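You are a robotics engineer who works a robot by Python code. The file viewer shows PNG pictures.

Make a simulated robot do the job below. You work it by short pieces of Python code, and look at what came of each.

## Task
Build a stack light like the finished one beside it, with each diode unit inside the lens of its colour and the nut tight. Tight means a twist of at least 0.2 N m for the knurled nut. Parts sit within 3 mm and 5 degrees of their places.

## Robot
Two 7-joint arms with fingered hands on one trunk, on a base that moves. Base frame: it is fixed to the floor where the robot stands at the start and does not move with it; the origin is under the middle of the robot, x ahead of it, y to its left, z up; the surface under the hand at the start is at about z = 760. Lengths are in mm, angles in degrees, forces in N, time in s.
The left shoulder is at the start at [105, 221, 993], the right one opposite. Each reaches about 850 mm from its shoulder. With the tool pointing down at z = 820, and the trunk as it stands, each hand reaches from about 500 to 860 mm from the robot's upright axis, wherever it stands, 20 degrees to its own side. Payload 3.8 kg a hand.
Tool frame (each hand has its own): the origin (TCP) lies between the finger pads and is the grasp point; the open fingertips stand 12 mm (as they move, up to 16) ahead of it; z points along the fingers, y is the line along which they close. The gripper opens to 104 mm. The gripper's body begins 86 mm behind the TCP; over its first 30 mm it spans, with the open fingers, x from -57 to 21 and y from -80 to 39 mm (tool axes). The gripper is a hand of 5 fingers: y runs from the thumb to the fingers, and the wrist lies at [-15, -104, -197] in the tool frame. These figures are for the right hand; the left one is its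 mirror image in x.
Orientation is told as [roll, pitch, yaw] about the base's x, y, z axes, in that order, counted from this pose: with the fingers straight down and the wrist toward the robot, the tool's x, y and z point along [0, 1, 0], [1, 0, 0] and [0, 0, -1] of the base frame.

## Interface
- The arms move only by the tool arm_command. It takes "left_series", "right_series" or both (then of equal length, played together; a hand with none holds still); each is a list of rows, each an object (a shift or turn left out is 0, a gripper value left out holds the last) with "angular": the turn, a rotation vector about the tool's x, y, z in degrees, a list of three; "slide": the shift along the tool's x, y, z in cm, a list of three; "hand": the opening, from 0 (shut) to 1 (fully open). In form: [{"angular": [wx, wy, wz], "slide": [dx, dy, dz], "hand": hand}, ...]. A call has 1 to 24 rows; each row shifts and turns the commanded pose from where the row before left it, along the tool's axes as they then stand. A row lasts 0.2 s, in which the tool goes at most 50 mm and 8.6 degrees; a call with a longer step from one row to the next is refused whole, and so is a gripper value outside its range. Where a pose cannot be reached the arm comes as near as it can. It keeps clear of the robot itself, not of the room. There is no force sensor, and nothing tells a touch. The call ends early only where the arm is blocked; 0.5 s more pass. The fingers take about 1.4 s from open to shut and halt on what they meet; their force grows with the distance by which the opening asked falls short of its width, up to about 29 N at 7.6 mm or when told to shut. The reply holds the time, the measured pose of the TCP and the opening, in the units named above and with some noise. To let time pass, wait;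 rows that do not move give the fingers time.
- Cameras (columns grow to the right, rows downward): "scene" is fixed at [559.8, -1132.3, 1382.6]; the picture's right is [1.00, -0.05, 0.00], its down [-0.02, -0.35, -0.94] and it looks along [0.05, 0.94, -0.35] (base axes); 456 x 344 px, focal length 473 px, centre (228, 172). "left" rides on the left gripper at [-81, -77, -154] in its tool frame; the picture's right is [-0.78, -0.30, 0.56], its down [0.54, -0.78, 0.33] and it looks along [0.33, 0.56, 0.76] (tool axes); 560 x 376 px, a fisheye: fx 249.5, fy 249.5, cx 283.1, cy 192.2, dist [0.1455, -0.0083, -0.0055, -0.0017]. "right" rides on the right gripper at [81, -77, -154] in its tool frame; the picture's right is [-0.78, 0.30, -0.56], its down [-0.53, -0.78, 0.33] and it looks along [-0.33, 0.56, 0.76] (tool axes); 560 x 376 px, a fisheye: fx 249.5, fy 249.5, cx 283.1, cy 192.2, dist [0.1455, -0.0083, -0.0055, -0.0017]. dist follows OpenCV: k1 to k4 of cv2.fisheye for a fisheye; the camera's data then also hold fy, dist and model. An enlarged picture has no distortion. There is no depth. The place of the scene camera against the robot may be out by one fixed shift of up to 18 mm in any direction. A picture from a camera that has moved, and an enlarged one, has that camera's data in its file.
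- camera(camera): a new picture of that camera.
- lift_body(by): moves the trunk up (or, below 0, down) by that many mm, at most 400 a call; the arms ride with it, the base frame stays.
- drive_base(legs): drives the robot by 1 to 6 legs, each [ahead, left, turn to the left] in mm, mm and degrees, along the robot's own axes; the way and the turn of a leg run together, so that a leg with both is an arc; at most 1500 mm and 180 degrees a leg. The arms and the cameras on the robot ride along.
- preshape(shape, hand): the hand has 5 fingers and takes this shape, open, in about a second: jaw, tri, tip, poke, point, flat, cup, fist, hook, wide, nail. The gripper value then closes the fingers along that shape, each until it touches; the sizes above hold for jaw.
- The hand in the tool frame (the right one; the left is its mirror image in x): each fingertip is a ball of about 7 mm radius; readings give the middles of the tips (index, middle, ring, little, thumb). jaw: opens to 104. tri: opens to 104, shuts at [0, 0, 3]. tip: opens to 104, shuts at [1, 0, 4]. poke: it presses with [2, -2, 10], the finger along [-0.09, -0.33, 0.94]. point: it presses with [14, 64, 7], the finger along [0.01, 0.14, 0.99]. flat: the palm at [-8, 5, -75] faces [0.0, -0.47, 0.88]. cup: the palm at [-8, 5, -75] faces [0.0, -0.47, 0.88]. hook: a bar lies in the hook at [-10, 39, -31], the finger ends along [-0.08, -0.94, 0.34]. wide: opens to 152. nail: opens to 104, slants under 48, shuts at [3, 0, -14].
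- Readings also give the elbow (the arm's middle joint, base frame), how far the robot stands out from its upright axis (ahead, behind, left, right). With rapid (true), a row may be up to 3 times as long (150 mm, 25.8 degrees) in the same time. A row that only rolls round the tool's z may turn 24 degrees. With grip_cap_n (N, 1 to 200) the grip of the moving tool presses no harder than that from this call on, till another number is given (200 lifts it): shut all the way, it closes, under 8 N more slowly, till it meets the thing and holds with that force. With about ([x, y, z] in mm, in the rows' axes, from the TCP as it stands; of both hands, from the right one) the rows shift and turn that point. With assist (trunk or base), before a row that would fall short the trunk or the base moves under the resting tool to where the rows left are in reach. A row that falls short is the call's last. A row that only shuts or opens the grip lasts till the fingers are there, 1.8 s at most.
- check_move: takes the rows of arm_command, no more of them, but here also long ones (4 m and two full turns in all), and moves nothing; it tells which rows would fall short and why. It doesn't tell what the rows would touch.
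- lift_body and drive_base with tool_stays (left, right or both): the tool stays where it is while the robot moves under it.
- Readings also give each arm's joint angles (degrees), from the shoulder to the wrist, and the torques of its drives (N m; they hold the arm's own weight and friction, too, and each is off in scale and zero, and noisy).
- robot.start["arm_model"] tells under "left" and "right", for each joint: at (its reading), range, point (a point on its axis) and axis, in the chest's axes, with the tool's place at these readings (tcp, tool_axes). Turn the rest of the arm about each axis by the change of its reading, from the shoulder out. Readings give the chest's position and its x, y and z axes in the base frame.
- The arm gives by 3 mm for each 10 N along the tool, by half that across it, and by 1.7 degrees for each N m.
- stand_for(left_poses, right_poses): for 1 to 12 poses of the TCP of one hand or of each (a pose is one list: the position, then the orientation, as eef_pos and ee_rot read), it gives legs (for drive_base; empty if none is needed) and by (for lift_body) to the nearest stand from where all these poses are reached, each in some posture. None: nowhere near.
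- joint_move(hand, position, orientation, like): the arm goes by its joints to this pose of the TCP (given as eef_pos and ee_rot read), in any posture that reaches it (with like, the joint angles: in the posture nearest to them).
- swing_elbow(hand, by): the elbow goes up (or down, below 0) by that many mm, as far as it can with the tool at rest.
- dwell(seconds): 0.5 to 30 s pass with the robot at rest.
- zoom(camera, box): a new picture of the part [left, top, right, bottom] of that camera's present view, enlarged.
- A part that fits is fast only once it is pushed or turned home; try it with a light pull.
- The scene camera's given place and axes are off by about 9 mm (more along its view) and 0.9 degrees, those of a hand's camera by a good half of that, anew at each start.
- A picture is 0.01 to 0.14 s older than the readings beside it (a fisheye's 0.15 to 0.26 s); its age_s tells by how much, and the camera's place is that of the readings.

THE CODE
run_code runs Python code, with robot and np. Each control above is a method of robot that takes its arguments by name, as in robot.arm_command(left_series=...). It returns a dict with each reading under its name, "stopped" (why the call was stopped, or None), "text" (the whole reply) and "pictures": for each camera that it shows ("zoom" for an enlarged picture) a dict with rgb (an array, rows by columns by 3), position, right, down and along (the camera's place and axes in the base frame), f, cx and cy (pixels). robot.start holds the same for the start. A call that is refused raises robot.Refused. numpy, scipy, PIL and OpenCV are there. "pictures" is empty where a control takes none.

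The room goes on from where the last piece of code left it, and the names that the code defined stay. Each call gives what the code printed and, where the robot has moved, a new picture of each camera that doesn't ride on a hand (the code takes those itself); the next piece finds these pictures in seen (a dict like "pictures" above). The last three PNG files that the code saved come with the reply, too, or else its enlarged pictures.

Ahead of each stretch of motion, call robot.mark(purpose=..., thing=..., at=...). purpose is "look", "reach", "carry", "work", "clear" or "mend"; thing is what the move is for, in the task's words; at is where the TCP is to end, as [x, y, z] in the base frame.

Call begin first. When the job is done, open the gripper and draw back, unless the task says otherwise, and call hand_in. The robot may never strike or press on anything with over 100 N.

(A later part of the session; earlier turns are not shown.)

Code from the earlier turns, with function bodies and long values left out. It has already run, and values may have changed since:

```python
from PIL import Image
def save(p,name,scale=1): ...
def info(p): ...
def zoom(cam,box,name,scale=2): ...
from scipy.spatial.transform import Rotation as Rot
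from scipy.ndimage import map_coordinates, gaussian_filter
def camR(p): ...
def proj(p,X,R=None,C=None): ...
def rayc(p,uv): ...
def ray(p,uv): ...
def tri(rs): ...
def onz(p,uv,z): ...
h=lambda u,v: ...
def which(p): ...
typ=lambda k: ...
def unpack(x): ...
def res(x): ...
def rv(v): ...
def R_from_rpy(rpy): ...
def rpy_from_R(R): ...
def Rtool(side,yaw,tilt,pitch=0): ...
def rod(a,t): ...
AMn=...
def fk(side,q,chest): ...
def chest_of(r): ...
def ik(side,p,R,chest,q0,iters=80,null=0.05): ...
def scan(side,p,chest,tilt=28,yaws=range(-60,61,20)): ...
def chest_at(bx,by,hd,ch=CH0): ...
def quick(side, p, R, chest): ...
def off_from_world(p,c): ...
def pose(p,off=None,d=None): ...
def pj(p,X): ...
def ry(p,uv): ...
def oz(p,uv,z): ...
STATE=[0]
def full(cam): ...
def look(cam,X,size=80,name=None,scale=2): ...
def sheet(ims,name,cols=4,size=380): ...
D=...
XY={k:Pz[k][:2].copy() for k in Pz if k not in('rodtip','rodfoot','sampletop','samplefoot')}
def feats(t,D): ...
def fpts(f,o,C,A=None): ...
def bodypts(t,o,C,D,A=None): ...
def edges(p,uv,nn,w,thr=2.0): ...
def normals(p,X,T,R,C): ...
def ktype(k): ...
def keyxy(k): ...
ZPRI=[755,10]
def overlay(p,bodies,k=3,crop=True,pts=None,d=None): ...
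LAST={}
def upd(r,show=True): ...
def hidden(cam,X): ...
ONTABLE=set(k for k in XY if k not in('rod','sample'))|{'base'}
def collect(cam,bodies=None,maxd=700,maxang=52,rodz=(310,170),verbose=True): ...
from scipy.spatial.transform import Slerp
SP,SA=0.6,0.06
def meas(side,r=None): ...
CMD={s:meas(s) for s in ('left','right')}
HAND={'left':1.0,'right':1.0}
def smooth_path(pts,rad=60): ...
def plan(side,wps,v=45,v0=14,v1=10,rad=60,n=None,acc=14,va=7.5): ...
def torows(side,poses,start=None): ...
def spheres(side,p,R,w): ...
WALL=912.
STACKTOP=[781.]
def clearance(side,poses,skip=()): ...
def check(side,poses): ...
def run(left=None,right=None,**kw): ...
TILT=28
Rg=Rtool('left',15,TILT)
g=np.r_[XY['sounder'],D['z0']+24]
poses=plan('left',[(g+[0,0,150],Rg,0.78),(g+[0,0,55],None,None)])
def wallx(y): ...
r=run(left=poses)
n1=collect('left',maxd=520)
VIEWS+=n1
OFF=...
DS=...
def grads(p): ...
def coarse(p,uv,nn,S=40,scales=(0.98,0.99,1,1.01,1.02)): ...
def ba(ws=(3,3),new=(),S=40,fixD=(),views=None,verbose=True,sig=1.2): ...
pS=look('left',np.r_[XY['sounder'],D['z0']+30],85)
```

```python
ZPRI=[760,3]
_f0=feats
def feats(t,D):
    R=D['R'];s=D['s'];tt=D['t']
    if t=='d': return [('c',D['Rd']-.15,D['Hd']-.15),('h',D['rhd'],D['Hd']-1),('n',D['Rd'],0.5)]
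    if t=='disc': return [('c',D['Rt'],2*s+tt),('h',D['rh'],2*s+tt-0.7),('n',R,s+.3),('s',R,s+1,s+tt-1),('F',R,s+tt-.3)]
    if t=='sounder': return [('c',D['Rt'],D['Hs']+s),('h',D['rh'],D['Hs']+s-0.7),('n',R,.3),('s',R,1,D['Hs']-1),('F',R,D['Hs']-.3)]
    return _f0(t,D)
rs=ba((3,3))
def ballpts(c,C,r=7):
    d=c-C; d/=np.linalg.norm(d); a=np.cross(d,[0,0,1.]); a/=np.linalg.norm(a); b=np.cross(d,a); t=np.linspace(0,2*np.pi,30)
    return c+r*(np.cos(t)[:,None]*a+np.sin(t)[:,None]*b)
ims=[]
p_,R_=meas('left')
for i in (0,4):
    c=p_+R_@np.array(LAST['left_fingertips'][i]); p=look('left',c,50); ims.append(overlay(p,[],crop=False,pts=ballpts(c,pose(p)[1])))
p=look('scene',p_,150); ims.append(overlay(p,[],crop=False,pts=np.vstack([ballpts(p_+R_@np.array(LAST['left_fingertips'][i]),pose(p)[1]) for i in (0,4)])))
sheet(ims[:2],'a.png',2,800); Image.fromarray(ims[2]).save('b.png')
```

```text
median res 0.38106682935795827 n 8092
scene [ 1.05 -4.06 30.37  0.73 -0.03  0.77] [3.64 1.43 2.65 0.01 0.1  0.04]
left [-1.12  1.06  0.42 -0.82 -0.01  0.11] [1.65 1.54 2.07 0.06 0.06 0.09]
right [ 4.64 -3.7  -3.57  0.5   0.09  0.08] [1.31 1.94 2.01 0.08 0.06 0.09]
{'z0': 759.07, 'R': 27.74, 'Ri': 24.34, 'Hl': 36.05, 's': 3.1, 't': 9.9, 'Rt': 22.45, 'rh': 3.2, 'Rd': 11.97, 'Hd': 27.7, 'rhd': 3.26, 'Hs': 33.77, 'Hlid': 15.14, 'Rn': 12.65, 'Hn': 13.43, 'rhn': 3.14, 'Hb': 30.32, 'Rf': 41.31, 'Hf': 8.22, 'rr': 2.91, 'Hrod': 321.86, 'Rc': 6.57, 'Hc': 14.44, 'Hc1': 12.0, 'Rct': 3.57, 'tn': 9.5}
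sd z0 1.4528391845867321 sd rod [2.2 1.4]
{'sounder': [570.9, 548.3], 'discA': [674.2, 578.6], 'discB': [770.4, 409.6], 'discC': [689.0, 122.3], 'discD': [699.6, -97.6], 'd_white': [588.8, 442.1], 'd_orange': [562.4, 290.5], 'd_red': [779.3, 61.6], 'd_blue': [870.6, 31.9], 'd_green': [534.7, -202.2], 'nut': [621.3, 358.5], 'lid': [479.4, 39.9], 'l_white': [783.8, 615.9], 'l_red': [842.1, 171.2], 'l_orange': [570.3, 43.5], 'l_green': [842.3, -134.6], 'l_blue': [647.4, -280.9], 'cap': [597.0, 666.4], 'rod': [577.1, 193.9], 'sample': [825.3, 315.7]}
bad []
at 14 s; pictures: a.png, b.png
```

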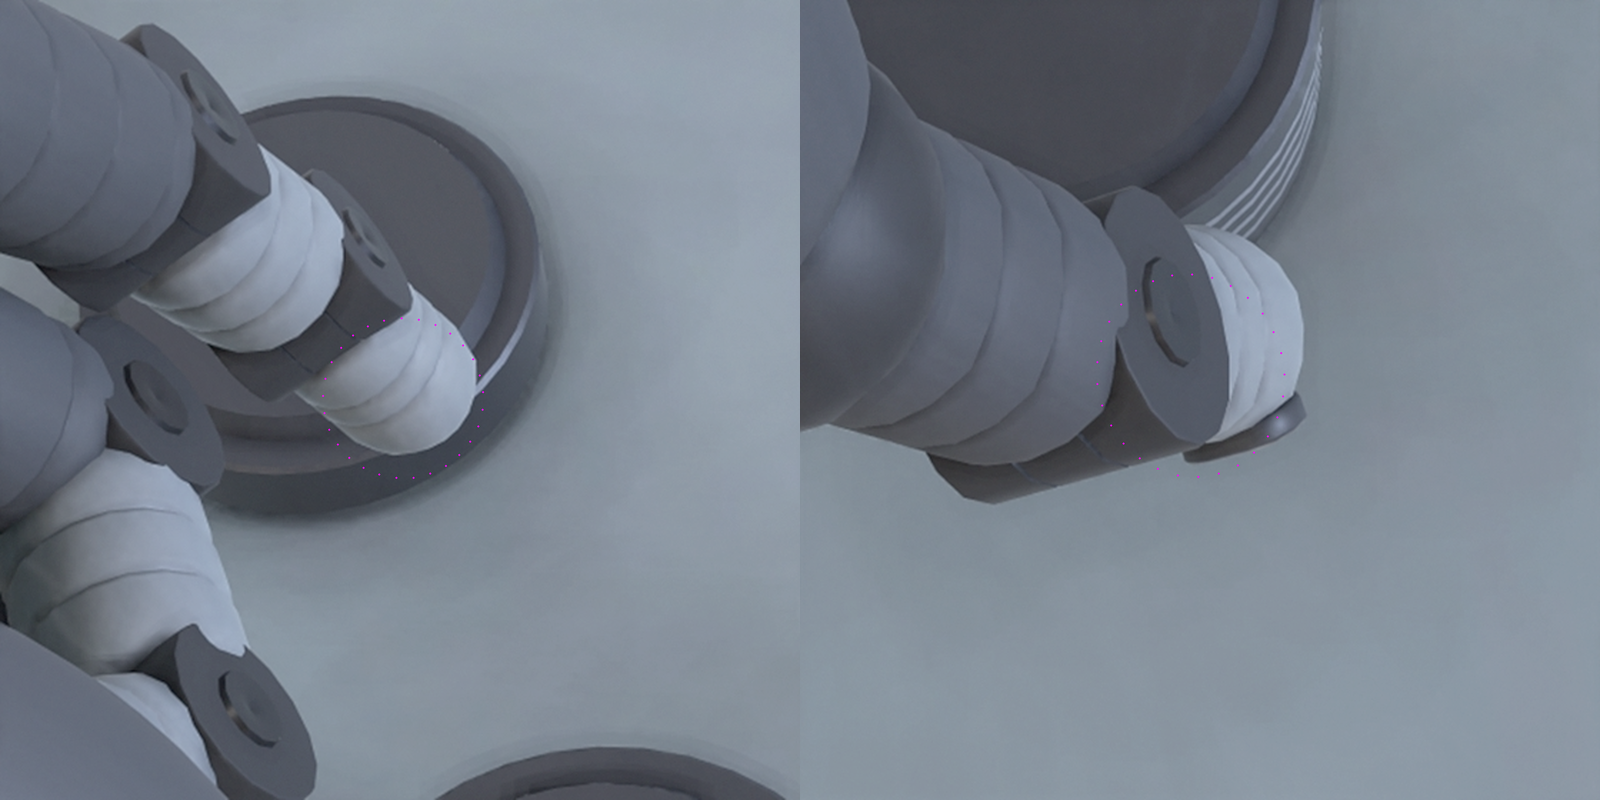

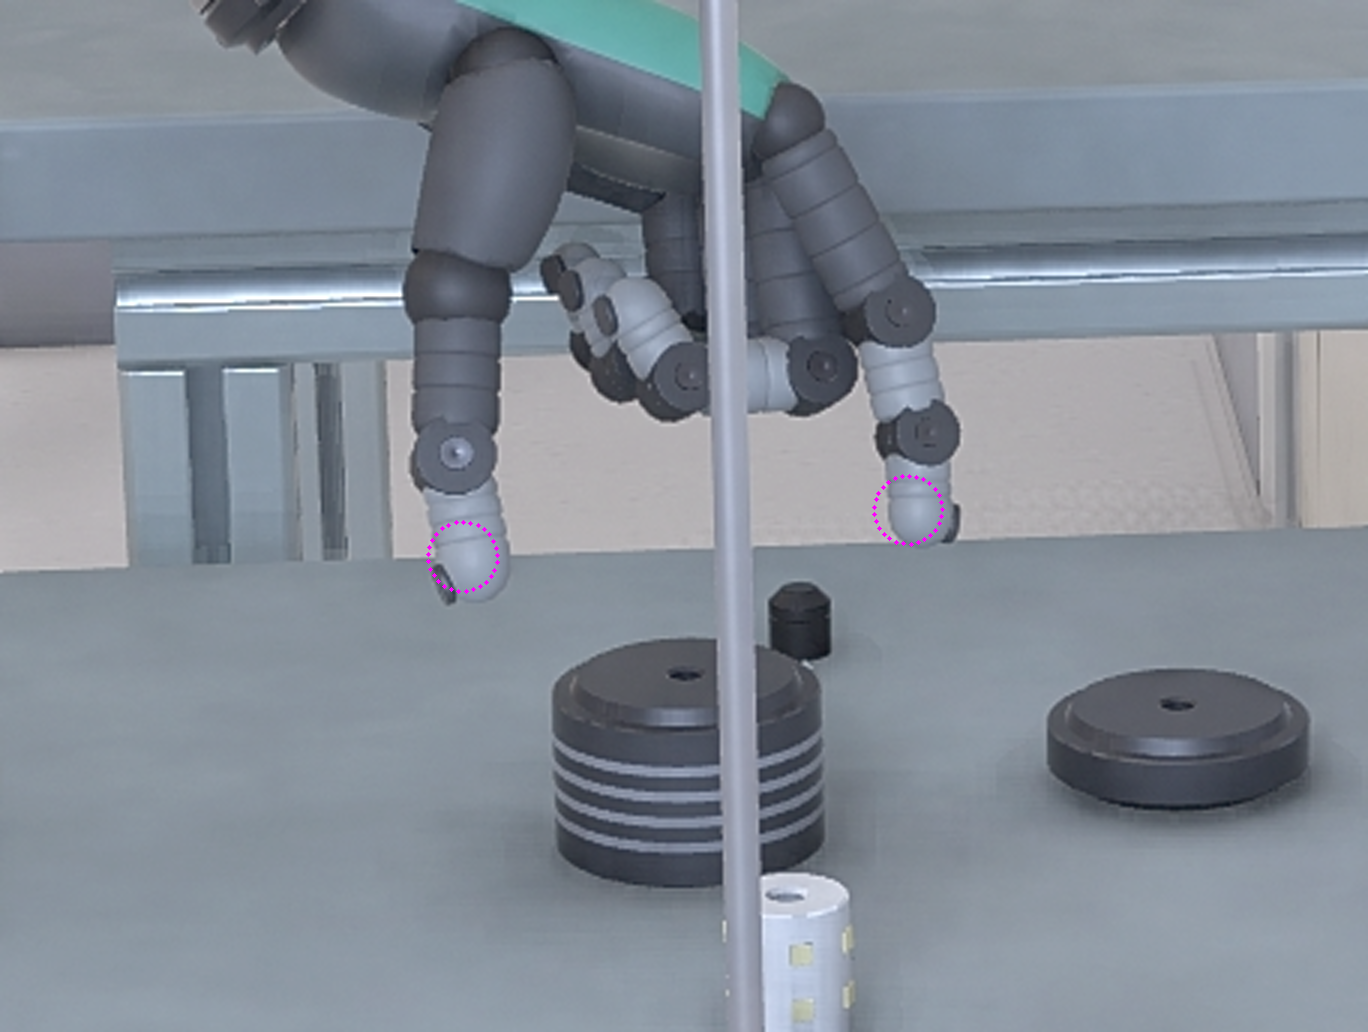

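```python
import inspect
EXTRA=[]
cI=p_+R_@np.array(LAST['left_fingertips'][0]); cT=p_+R_@np.array(LAST['left_fingertips'][4])
pI=look('left',cI,50); pT=look('left',cT,50); pSc=look('scene',p_,150)
EXTRA+=[(pI,cI,np.array([408,385])*0.7,0.9),(pT,cT,np.array([400,337])*0.7,1.0),(pSc,cI,np.array([920,515])/3,0.9),(pSc,cT,np.array([472,562])/3,0.9)]
for p,X,uv,s_ in EXTRA: print(pj(p,X)[0],uv)
SRC='''
def ba(ws=(3,3),new=(),S=40,fixD=(),views=None,verbose=True,sig=1.2):
    V=views or VIEWS; newid={id(p) for p,b in new}
    for wi,w in enumerate(ws):
        E=[]
        for p,b in V:
            R,C=pose(p,d=DS.get((p['cam'],p['state']))); X,T=bodypts(typ(b),np.r_[XY[keyxy(b)],D['z0']],C,D); uv,nn=normals(p,X,T,R,C)
            if wi==0 and id(p) in newid:
                uv,scv,sh=coarse(p,uv,nn,S)
                if verbose: print('  coarse',p['cam'],b,sh,round(float(scv),1))
            e,ok=edges(p,uv,nn,w); E.append((e,nn,ok))
        sts=sorted({(p['cam'],p['state']) for p,b in V if p['cam']!='scene'}); ks=sorted({keyxy(b) for p,b in V}); dk=[k for k in D if k not in fixD]; cs=['scene','left','right']
        x=np.r_[np.concatenate([OFF[c] for c in cs]),np.concatenate([DS.get(s,np.zeros(6)) for s in sts]),np.concatenate([XY[k] for k in ks]),[D[k] for k in dk]]
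        i1=18;i2=i1+6*len(sts);i3=i2+2*len(ks)
        pm=x.copy(); ps=np.r_[[16]*3,[.6]*3,([3.5]*3+[.5]*3)*2,([SP]*3+[SA]*3)*len(sts),[50]*(2*len(ks)),[3]*len(dk)].astype(float); pm[:i2]=0
        pm[i3],ps[i3]=ZPRI
        def vres(x,j):
            p,b=V[j]; e,nn,ok=E[j]; ci=cs.index(p['cam']); DD=dict(D); DD.update(zip(dk,x[i3:])); ki=i2+2*ks.index(keyxy(b))
            d=None if ci==0 else x[i1+6*sts.index((p['cam'],p['state'])):][:6]
            R,C=pose(p,x[6*ci:6*ci+6],d); X,T=bodypts(typ(b),np.r_[x[ki:ki+2],DD['z0']],C,DD)
            return ((proj(p,X,R,C)-e)*nn).sum(1)[ok]
        def xres(x):
            o=[]
            for p,X,uv,s_ in EXTRA:
                ci=cs.index(p['cam']); R,C=pose(p,x[6*ci:6*ci+6]); o+=list((proj(p,X,R,C)[0]-uv)/p['f']*(R@(X-C))[2]/s_)
            return np.array(o)
        dep={}
        def deps(j):
            p,b=V[j]; ci=cs.index(p['cam']); I=list(range(6*ci,6*ci+6)); ki=i2+2*ks.index(keyxy(b)); I+=[ki,ki+1]
            if ci: a=i1+6*sts.index((p['cam'],p['state'])); I+=list(range(a,a+6))
            t=typ(b)
            if t not in dep: dep[t]=[i3+n for n,k in enumerate(dk) if k=='z0' or feats(t,dict(D,**{k:D[k]+1}))!=feats(t,D)]
            return I+dep[t]
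        Js=[]
        for j in range(len(V)):
            r0=vres(x,j); I=deps(j); J=np.zeros((len(r0),len(I)))
            for n,i in enumerate(I): x2=x.copy(); x2[i]+=1e-3; J[:,n]=(vres(x2,j)-r0)/1e-3
            Js.append((I,J))
        JX=np.array([(xres(x+1e-3*np.eye(len(x))[i])-xres(x))/1e-3 for i in range(18)]).T
        for fs in ((30,15,8,4,2,1,1,1) if wi==0 and new else (1.5,1,1,1,1)):
            Hm=np.diag(1/ps**2); g=(x-pm)/ps**2; rs=[]
            Hm[:18,:18]+=JX.T@JX; g[:18]+=JX.T@xres(x)
            for j,(I,J) in enumerate(Js):
                r=vres(x,j); wt=1/(1+(r/fs)**2)/sig**2; Hm[np.ix_(I,I)]+=J.T@(J*wt[:,None]); g[I]+=J.T@(wt*r); rs.append(r)
            x=x-np.linalg.solve(Hm,g)
        for i,c in enumerate(cs): OFF[c]=x[6*i:6*i+6].copy()
        for i,s_ in enumerate(sts): DS[s_]=x[i1+6*i:i1+6*i+6].copy()
        for i,k in enumerate(ks): XY[k]=x[i2+2*i:i2+2*i+2].copy()
        D.update(zip(dk,map(float,x[i3:])))
    sd=np.sqrt(np.diag(np.linalg.inv(Hm)))
    if verbose:
        print('median res',np.median(abs(np.concatenate(rs))),'n',sum(map(len,rs)),'extra',xres(x))
        for i,c in enumerate(cs): print(c,OFF[c],sd[6*i:6*i+6])
        print({k:round(v,2) for k,v in D.items()}); print('sd z0',sd[i3],'sd rod',sd[i2+2*ks.index('rod'):][:2] if 'rod' in ks else '')
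        print({k:v.round(1).tolist() for k,v in XY.items()})
        print('bad',[(p['cam'],p['state'],b,round(float(np.median(abs(r))),2)) for (p,b),r in zip(V,rs) if len(r) and np.median(abs(r))>0.9])
    return rs
'''
exec(SRC); rs=ba((3,3))
GT=np.array([0,0,4.5])   # middle between the two tips, tool frame
Rg=CMD['left'][1]; g=np.r_[XY['sounder'],D['z0']+25]-Rg@GT; print(g)
poses=plan('left',[(g+[0,0,25],None,None),(g,None,None)],v=20,v1=6); clearance('left',poses)
```

```text
[281.19 280.85] [285.6 269.5]
[271.36 263.01] [280.  235.9]
[302.82 170.06] [306.67 171.67]
[154.34 185.6 ] [157.33 187.33]
median res 0.38118007171277146 n 8091 extra [ 0.2  -0.13 -0.5   0.62 -0.32  0.01  0.3  -0.08]
scene [-0.25 -5.07 29.99  0.73 -0.05  0.76] [2.86 0.6  2.49 0.01 0.09 0.04]
left [-1.74  2.57 -1.36 -0.84 -0.02  0.09] [0.59 0.56 0.92 0.06 0.05 0.09]
right [ 4.26 -2.92 -5.6   0.52  0.08  0.06] [1.08 0.86 0.9  0.07 0.05 0.09]
{'z0': 759.88, 'R': 27.76, 'Ri': 24.35, 'Hl': 36.06, 's': 3.1, 't': 9.9, 'Rt': 22.46, 'rh': 3.2, 'Rd': 11.97, 'Hd': 27.72, 'rhd': 3.27, 'Hs': 33.79, 'Hlid': 15.15, 'Rn': 12.66, 'Hn': 13.44, 'rhn': 3.15, 'Hb': 30.33, 'Rf': 41.33, 'Hf': 8.22, 'rr': 2.92, 'Hrod': 322.04, 'Rc': 6.57, 'Hc': 14.45, 'Hc1': 12.0, 'Rct': 3.57, 'tn': 9.5}
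sd z0 0.6754746420588338 sd rod [0.75 0.78]
{'sounder': [568.9, 549.1], 'discA': [672.2, 579.5], 'discB': [768.5, 410.4], 'discC': [687.2, 123.0], 'discD': [697.9, -97.0], 'd_white': [586.8, 442.9], 'd_orange': [560.5, 291.2], 'd_red': [777.6, 62.3], 'd_blue': [868.9, 32.6], 'd_green': [533.0, -201.7], 'nut': [619.4, 359.2], 'lid': [477.5, 40.4], 'l_white': [781.8, 616.8], 'l_red': [840.4, 172.0], 'l_orange': [568.4, 44.1], 'l_green': [840.7, -134.0], 'l_blue': [645.8, -280.4], 'cap': [594.9, 667.2], 'rod': [575.3, 194.6], 'sample': [823.5, 316.5]}
bad []
[568.32 551.11 788.85]
left 3 rows; joint margin 34 ; near: {'table': (17, 2), 'discA': (28, 2), 'sounder': (9, 1)} q [ 121.  109. -104.  109.  102.  -45.   19.]
at 14 s; pictures: 134_zoom.png, 135_zoom.png, 136_zoom.png
```

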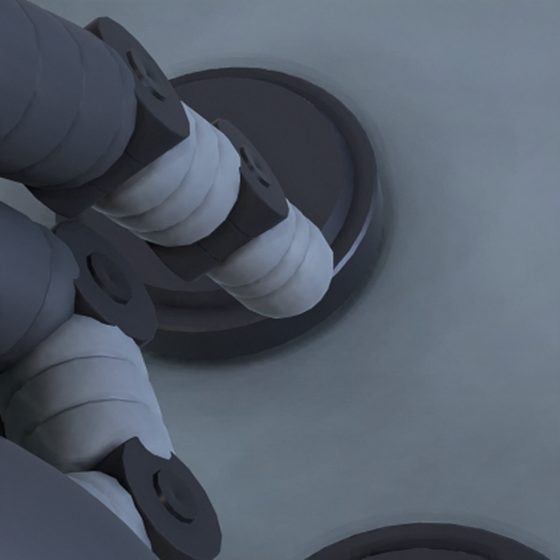

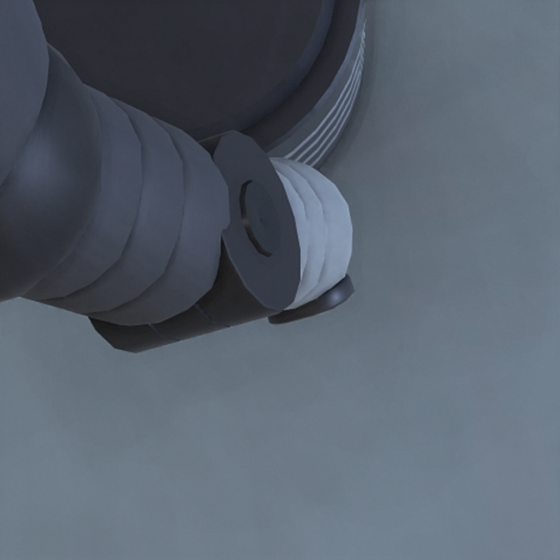

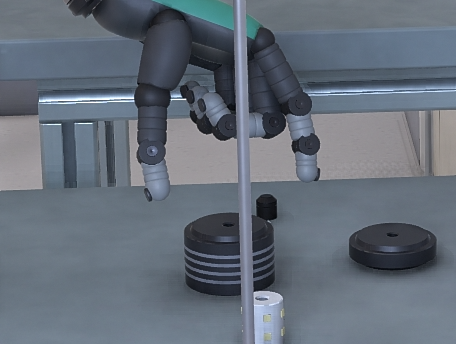

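```python
def hold(poses,hd=None,n=1):
    p,R,h0=poses[-1]; return poses+[(p,R,h0 if hd is None else hd)]*n
poses=plan('left',[(g+[0,0,25],None,None),(g,None,None)],v=15,v1=5,acc=6)
r=run(left=hold(hold(poses),0.0),grip_cap_n=10); print(r['left_fingertips'])
pa=look('left',np.r_[XY['sounder'],D['z0']+30],90); pb=look('scene',np.r_[XY['sounder'],D['z0']+30],90)
sheet([overlay(pa,['sounder'],crop=False),overlay(pb,['sounder'],crop=False)],'a.png',2,900)
```

```text
t=17.4 left at [568.2 549.4 789.9] off [-0.12 -1.71  1.05] rot [ 0.03 -0.1  -0.  ] open 48.3 tips [-1.0, 28.0, 4.4] [-0.4, -37.7, 2.8]
[[-1.0, 28.0, 4.4], [9.0, -4.2, -56.5], [26.2, -5.5, -63.8], [36.9, -5.6, -70.3], [-0.4, -37.7, 2.8]]
at 17 s; pictures: scene, a.png
```

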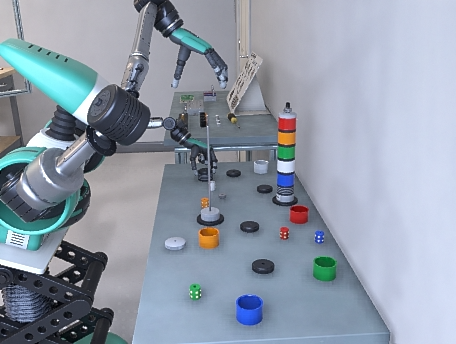

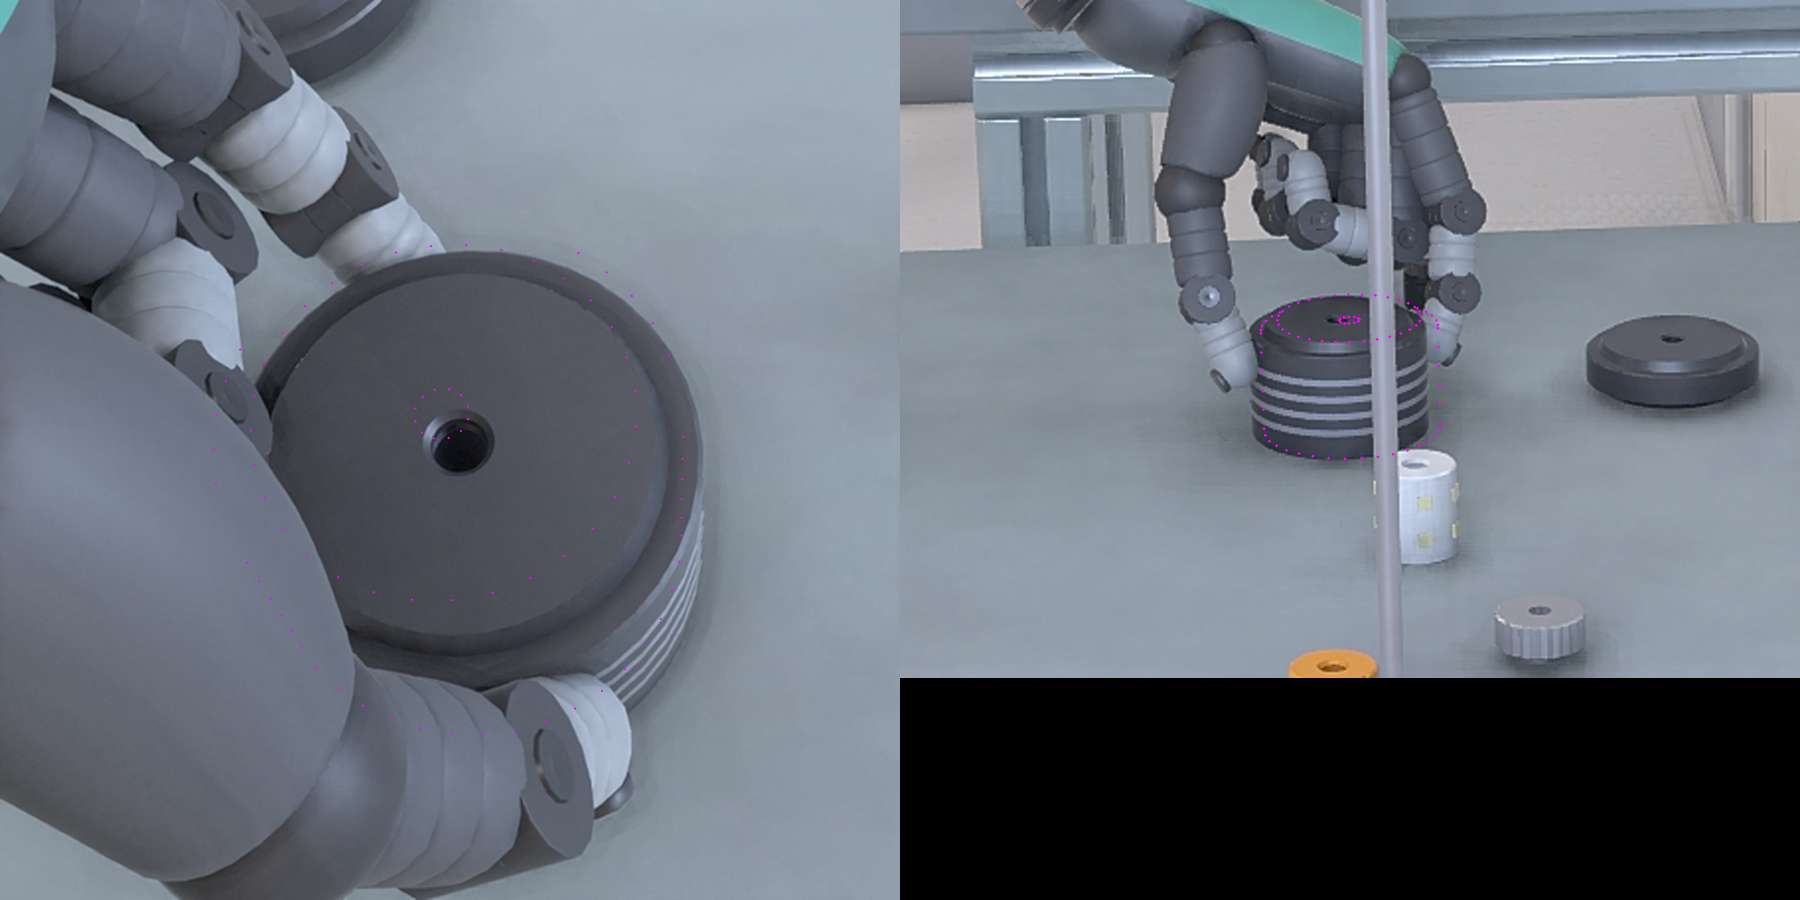

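```python
def posed(p): return pose(p,d=DS.get((p['cam'],p['state'])))
def inhand_mask(p,uv,poly=None):
    return np.ones(len(uv),bool)
def fitbody(pics,t,o,A=None,S=50,ws=(3,3,2.5),prior=(10,10,10,3,3),verbose=True,maskfn=None):
    A=np.eye(3) if A is None else A; o=np.array(o,float); x=np.zeros(5); pr=np.array(prior,float)
    def oa(x): return o+x[:3],rv([x[3],x[4],0])@A
    PC=[posed(p) for p in pics]
    for wi,w in enumerate(ws):
        E=[]
        for p,(R,C) in zip(pics,PC):
            oo,AA=oa(x); X,T=bodypts(t,oo,C,D,AA); uv,nn=normals(p,X,T,R,C); vis=np.ones(len(X),bool) if maskfn is None else maskfn(p,X,C)
            if wi==0 and S:
                u2,scv,sh=coarse(p,uv[vis],nn[vis],S if p['cam']!='scene' else min(S,14)); uv[vis]=u2
            e,ok=edges(p,uv,nn,w,thr=1.2); E.append((e,nn,ok&vis))
        def res(x):
            oo,AA=oa(x); return np.concatenate([((proj(p,bodypts(t,oo,C,D,AA)[0],R,C)-e)*nn).sum(1)[ok]/(1.0 if p['cam']!='scene' else 0.6) for p,(R,C),(e,nn,ok) in zip(pics,PC,E)])
        r0=res(x); J=np.array([(res(x+1e-3*np.eye(5)[i])-r0)/1e-3 for i in range(5)]).T
        for fs in ((30,15,8,4,2,1,1,1) if wi==0 else (1.5,1,1,1)):
            r=res(x); wt=1/(1+(r/fs)**2); Hm=J.T@(J*wt[:,None])+np.diag(1/pr**2); x=x-np.linalg.solve(Hm,J.T@(wt*r)+x/pr**2)
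    oo,AA=oa(x); sd=np.sqrt(np.diag(np.linalg.inv(Hm)))
    if verbose: print('fit',[p['cam'] for p in pics],'foot',oo,'lean',np.degrees(AA[:2,2]),'sd',sd,'med',round(float(np.median(abs(r))),2),'n',len(r))
    return oo,AA
def ovl(p,t,o,A,k=2,crop=True,extra=()):
    C=posed(p)[1]; X=[bodypts(t,o,C,D,A)[0]]+[bodypts(typ(b),np.r_[XY[keyxy(b)],D['z0']],C,D)[0] for b in extra]
    return overlay(p,[],k=k,crop=crop,pts=np.vstack(X))
def handmask(side):
    p_,R_=meas(side); tp=np.array(LAST[side+'_fingertips']); s=1 if side=='right' else -1; I,T=tp[0],tp[4]
    S=[np.r_[I,7.5],np.r_[I+[3*s,7,-16],9.5],np.r_[I+[1.5*s,3.5,-8],8],np.r_[T,8.5],np.r_[T+[0,-4,-10],9],np.r_[T+[0,-8,-20],11],np.r_[T*.6+[0,-24,-34],11],np.r_[T*.4+[0,-35,-50],14],np.r_[T*.2+[0,-37,-66],18],[0,-38,-82,19]]
    S=np.array(S,float); S[:,:3]=p_+S[:,:3]@R_.T
    def f(p,X,C):
        d=X-C; L=np.linalg.norm(d,axis=1); d=d/L[:,None]; v=S[:,:3]-C; tt=d@v.T; dist2=(v**2).sum(1)[None]-tt**2
        return ~((dist2<S[:,3]**2)&(tt<L[:,None])).any(1)
    return f
mk=handmask('left')
o0=np.r_[XY['sounder'],D['z0']]+CMD['left'][1]@[0,-4,0]
o,A=fitbody([pa],'sounder',o0,maskfn=mk); o2,A2=fitbody([pa,pb],'sounder',o,A,maskfn=mk,S=10)
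sheet([ovl(pa,'sounder',o2,A2),ovl(pb,'sounder',o2,A2,4)],'a.png',2,800)
pm_,Rm=meas('left'); HELD=dict(o=Rm.T@(o2-pm_),A=Rm.T@A2); print(HELD['o'],Rm.T@(o2+[0,0,25]-pm_))
ZT=D['z0']+D['Hrod']; ONTABLE.discard('sounder')
Rh=Rtool('left',-10,TILT); hv=np.r_[XY['rod'],ZT+12]-Rh@HELD['o']
p0=CMD['left'][0]
poses=plan('left',[(p0+[0,0,110],None,None),(hv+[0,130,15],Rh,None),(hv,None,None)],rad=[80,110]); clearance('left',poses); check('left',poses)
print(np.array([p+R@HELD['o']-np.r_[XY['rod'],ZT] for p,R,_ in poses]))
```

```text
fit ['left'] foot [565.48 546.88 758.12] lean [0.1  0.76] sd [0.29 0.14 0.32 0.27 0.32] med 0.32 n 54
fit ['left', 'scene'] foot [564.81 547.08 760.21] lean [0.11 0.51] sd [0.12 0.09 0.07 0.17 0.19] med 0.6 n 127
[12.73 -3.92 26.85] [ 0.99 -3.88  4.78]
left 15 rows; joint margin 28 ; near: {'table': (32, 0), 'rod': (29, 14)} q [133.  52. -64. 102. 103. -85.  58.]
every row is in reach
left fingertips at the last pose, as now bent (base frame): [[607.0, 188.0, 1121.0], [582.0, 230.0, 1170.0], [583.0, 248.0, 1169.0], [585.0, 261.0, 1169.0], [543.0, 200.0, 1122.0]]
[[ -10.41  354.25 -308.17]
 [ -10.45  354.   -280.64]
 [ -10.25  348.21 -241.17]
 [  -9.58  332.97 -200.81]
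 [  -8.49  309.13 -164.88]
 [  -7.13  279.94 -133.08]
 [  -5.74  250.43 -101.57]
 [  -4.35  220.92  -70.06]
 [  -2.97  190.86  -39.1 ]
 [  -1.76  156.52  -13.1 ]
 [  -0.85  117.53    5.19]
 [  -0.25   75.35   14.64]
 [  -0.02   37.29   15.72]
 [   0.     12.18   13.41]
 [   0.      0.     12.  ]]
at 17 s; pictures: scene, a.png
```

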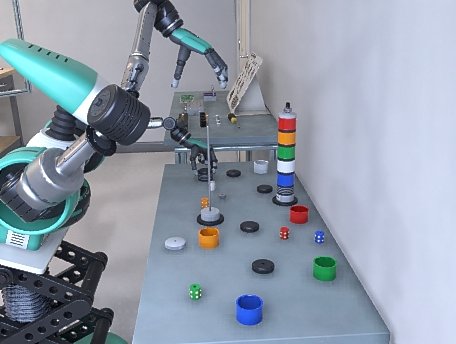

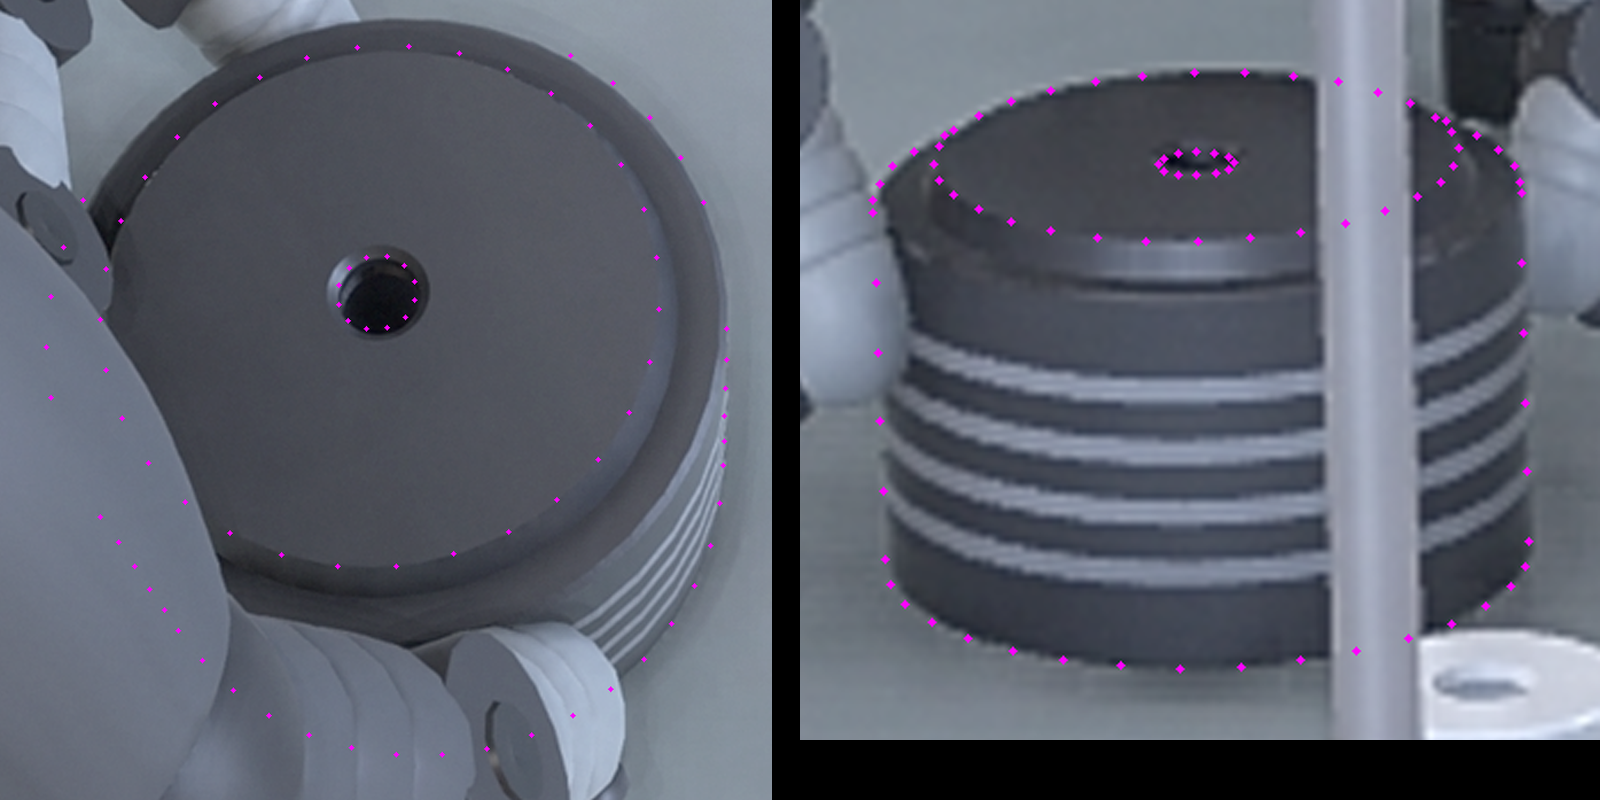

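```python
robot.mark(purpose='carry',thing='sounder',at=(np.r_[XY['rod'],D['z0']+D['Hb']]-Rh@HELD['o']).tolist())
r=run(left=poses); print(r['text'])
save(full('left'),'l.png',2)
pa=look('left',np.r_[XY['rod'],ZT+42],90); pb=look('scene',np.r_[XY['rod'],ZT+12],90)
sheet([overlay(pa,['rod'],crop=False),overlay(pb,['rod'],crop=False)],'a.png',2,900)
```

```text
t=20.9 left at [ 580.7  195.1 1124.3] off [ 1.34 -0.14  0.7 ] rot [-0.3   0.05  0.2 ] open 48.4 tips [-1.0, 28.0, 4.4] [-1.1, -37.3, 3.3]
time_s: 20.9
left_eef_pos: [580.7, 195.1, 1124.3]
left_ee_rot: [-28.3, 0.0, -9.8]
left_opening: 48.4
left_shape: tip
left_fingertips: [[-1.0, 28.0, 4.4], [9.2, -1.8, -58.7], [24.6, -4.4, -66.4], [37.2, -4.4, -71.0], [-1.1, -37.3, 3.3]]
left_joint angles: [148.3, 54.4, -84.8, 101.9, 111.6, -75.4, 55.7]
left_joint torques: [10.77, -2.69, 6.33, -2.95, -0.16, 1.07, 0.12]
left_elbow: [327.5, 538.5, 1114.7]
right_eef_pos: [552.5, 71.8, 1190.6]
right_ee_rot: [0.0, 0.0, 0.0]
right_opening: 103.8
right_shape: jaw
right_fingertips: [[6.0, 58.0, 3.5], [-11.4, 59.0, 4.4], [-27.6, 59.4, 0.4], [-42.6, 56.7, -19.7], [-1.1, -59.4, 2.0]]
right_joint angles: [147.2, 18.2, -64.9, 80.0, -94.1, 115.0, -119.0]
right_joint torques: [12.36, 0.43, 5.05, -2.55, -0.67, -0.47, 0.03]
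right_elbow: [393.6, -190.5, 1177.1]
left joints allow a turn about the tool's z of: [130.0, -100.0]
trunk travel left (down, up): [-93.0, 363.0]
robot x, y, heading: [70.3, 98.5, -0.0]
stands out: [563.0, 379.0, 511.0, 364.0]
chest position: [137.3, 97.8, 1005.0]
chest axes: [[0.9417, -0.0013, -0.3363], [0.0013, 1.0, -0.0001], [0.3363, -0.0004, 0.9417]]
at 21 s; pictures: scene, l.png, a.png
```

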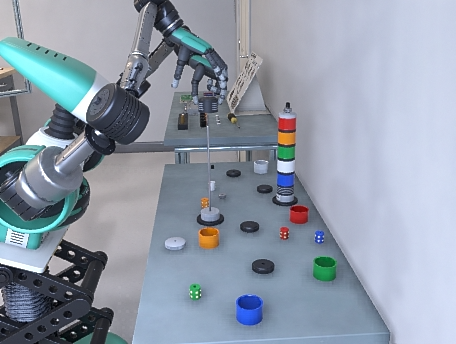

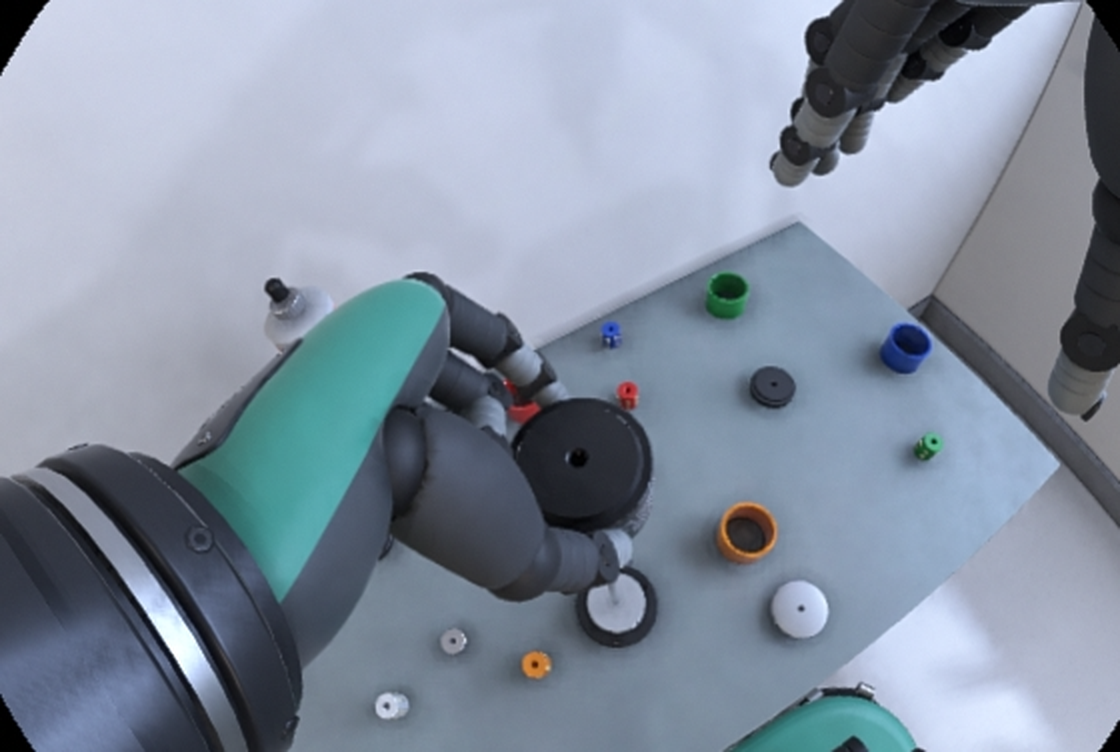

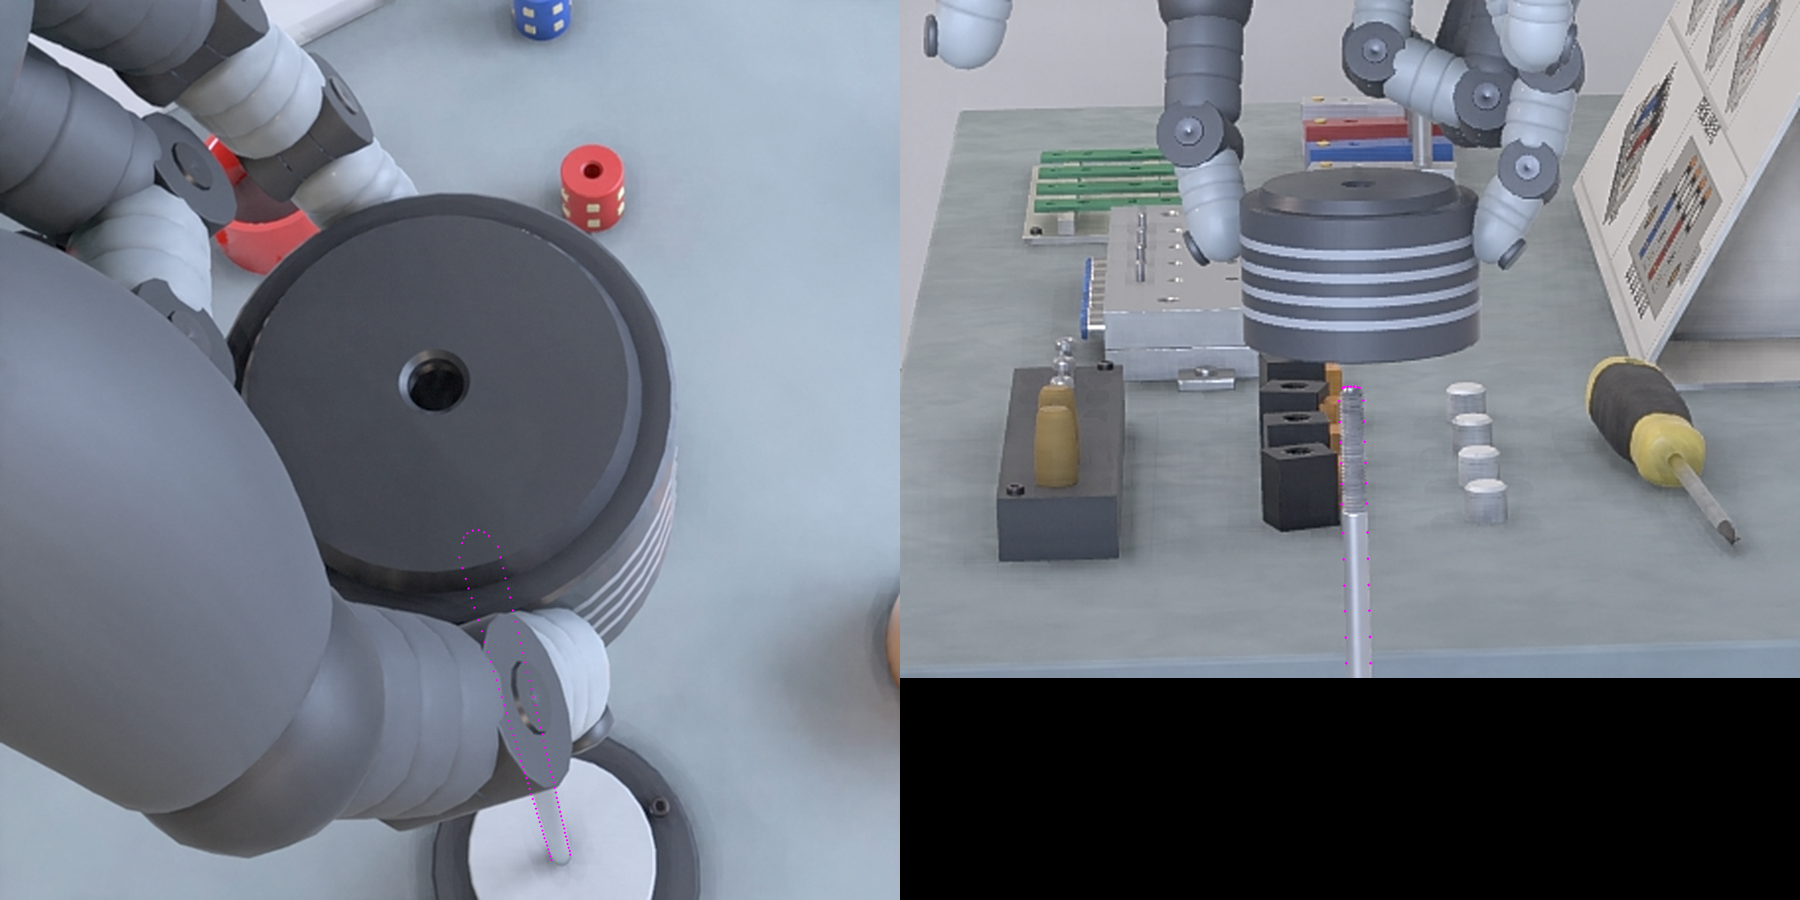

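```python
n1=collect('left',maxd=760,rodz=()); n1.append((look('left',np.r_[XY['rod'],D['z0']+20],110),'base'))
n1=[v for v in n1 if v[1]!='sample']
n2=collect('right',rodz=(200,))
VIEWS+=n1+n2; rs=ba((3,3,3),new=n1+n2,S=15)
print({k:v for k,v in DS.items() if k[1]==STATE[0]})
pc=look('right',np.r_[XY['rod'],ZT+30],90)
pm_,Rm=meas('left'); mk=handmask('left'); o0=pm_+Rm@HELD['o']; A0=Rm@HELD['A']
for pics in ([pa],[pb],[pc],[pa,pb],[pc,pb],[pa,pb,pc]):
    o,A=fitbody(pics,'sounder',o0,A0,maskfn=mk,S=25); print('    off the rod',o-np.r_[XY['rod'],ZT])
sheet([ovl(pa,'sounder',o,A),ovl(pb,'sounder',o,A,4,extra=['rod']),ovl(pc,'sounder',o,A,extra=['rod'])],'a.png',3,650)
```

```text
left ['d_blue', 'd_green', 'd_orange', 'd_red', 'd_white', 'discC', 'discD', 'l_blue', 'l_green', 'l_orange', 'lid', 'nut']
right ['base', 'd_green', 'd_orange', 'd_red', 'd_white', 'discB', 'discC', 'discD', 'l_orange', 'l_red', 'lid', 'nut', 'rod', 'sample', 'sample']
  coarse left d_blue [ 0 -4] 5.0
  coarse left d_green [ 0 -4] 5.0
  coarse left d_orange [ 0 -3] 5.0
  coarse left d_red [ 1 -4] 5.0
  coarse left d_white [ 0 -3] 5.0
  coarse left discC [14 10] 1.0
  coarse left discD [ 0 -4] 4.1
  coarse left l_blue [ 2 -4] 4.9
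  coarse left l_green [ 0 -5] 4.8
  coarse left l_orange [ 0 -3] 5.0
  coarse left lid [ 0 -3] 5.0
  coarse left nut [-1 -3] 5.0
  coarse left base [ 1 -4] 4.5
  coarse right base [-3  1] 4.9
  coarse right d_green [-4  2] 4.9
  coarse right d_orange [-2  1] 4.9
  coarse right d_red [-3  1] 4.9
  coarse right d_white [-2  1] 4.9
  coarse right discB [14 15] 0.5
  coarse right discC [-3  1] 3.6
  coarse right discD [-3  2] 3.9
  coarse right l_orange [-2  0] 5.0
  coarse right l_red [-2  1] 4.8
  coarse right lid [-3  0] 5.0
  coarse right nut [-2  0] 5.0
  coarse right rod [-5  3] 2.6
  coarse right sample [-5  1] 1.6
  coarse right sample [-3  0] 1.8
median res 0.38194398522721806 n 9994 extra [ 0.69 -0.41 -0.11  0.44 -0.32  0.21  0.35  0.09]
scene [ 0.99 -5.24 28.94  0.73 -0.09  0.75] [2.28 0.59 1.98 0.01 0.08 0.03]
left [-2.18  2.66 -1.29 -0.87 -0.02  0.05] [0.56 0.53 0.73 0.04 0.05 0.07]
right [ 4.87 -3.45 -5.66  0.53  0.06  0.01] [0.85 0.73 0.74 0.06 0.04 0.07]
{'z0': 759.8, 'R': 27.8, 'Ri': 24.38, 'Hl': 36.09, 's': 3.11, 't': 9.91, 'Rt': 22.48, 'rh': 3.2, 'Rd': 11.99, 'Hd': 27.71, 'rhd': 3.26, 'Hs': 33.8, 'Hlid': 15.24, 'Rn': 12.67, 'Hn': 13.45, 'rhn': 3.16, 'Hb': 30.4, 'Rf': 41.35, 'Hf': 8.24, 'rr': 2.93, 'Hrod': 322.32, 'Rc': 6.58, 'Hc': 14.46, 'Hc1': 12.0, 'Rct': 3.57, 'tn': 9.5}
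sd z0 0.6678646496475686 sd rod [0.63 0.65]
{'sounder': [568.8, 549.6], 'discA': [672.2, 580.2], 'discB': [768.8, 411.0], 'discC': [687.6, 123.2], 'discD': [698.5, -97.0], 'd_white': [586.8, 443.4], 'd_orange': [560.7, 291.5], 'd_red': [778.1, 62.6], 'd_blue': [869.6, 32.9], 'd_green': [533.6, -201.9], 'nut': [619.6, 359.7], 'lid': [477.8, 40.5], 'l_white': [782.0, 617.6], 'l_red': [840.9, 172.4], 'l_orange': [568.8, 44.2], 'l_green': [841.4, -133.9], 'l_blue': [646.4, -280.4], 'cap': [594.8, 667.9], 'rod': [575.5, 194.8], 'sample': [823.9, 317.1]}
bad [('left', 5, 'discC', 2.08), ('right', 5, 'sample', 0.92)]
{('left', 5): array([ 0.4 ,  0.3 , -0.94,  0.  ,  0.09,  0.  ]), ('right', 5): array([ 0.7 , -0.39,  0.15, -0.02,  0.03,  0.02])}
fit ['left'] foot [ 578.49  193.62 1092.74] lean [0.34 1.08] sd [0.23 0.22 0.3  0.33 0.24] med 0.39 n 56
    off the rod [ 2.99 -1.17 10.82]
fit ['scene'] foot [ 578.3   198.45 1093.02] lean [0.41 0.61] sd [0.1  2.51 0.49 0.19 0.17] med 0.57 n 75
    off the rod [ 2.79  3.67 11.11]
fit ['right'] foot [ 579.06  193.82 1092.58] lean [0.26 0.86] sd [0.14 0.1  0.24 0.18 0.19] med 0.27 n 70
    off the rod [ 3.55 -0.97 10.67]
fit ['left', 'scene'] foot [ 578.11  194.03 1093.84] lean [0.37 0.73] sd [0.08 0.09 0.04 0.14 0.12] med 0.59 n 131
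    off the rod [ 2.6  -0.76 11.92]
fit ['right', 'scene'] foot [ 578.43  193.74 1093.92] lean [0.38 0.69] sd [0.08 0.07 0.05 0.12 0.13] med 0.64 n 144
    off the rod [ 2.92 -1.05 12.01]
fit ['left', 'scene', 'right'] foot [ 578.24  193.88 1093.88] lean [0.4  0.71] sd [0.07 0.06 0.04 0.11 0.12] med 0.7 n 190
    off the rod [ 2.73 -0.91 11.96]
at 21 s; pictures: a.png
```

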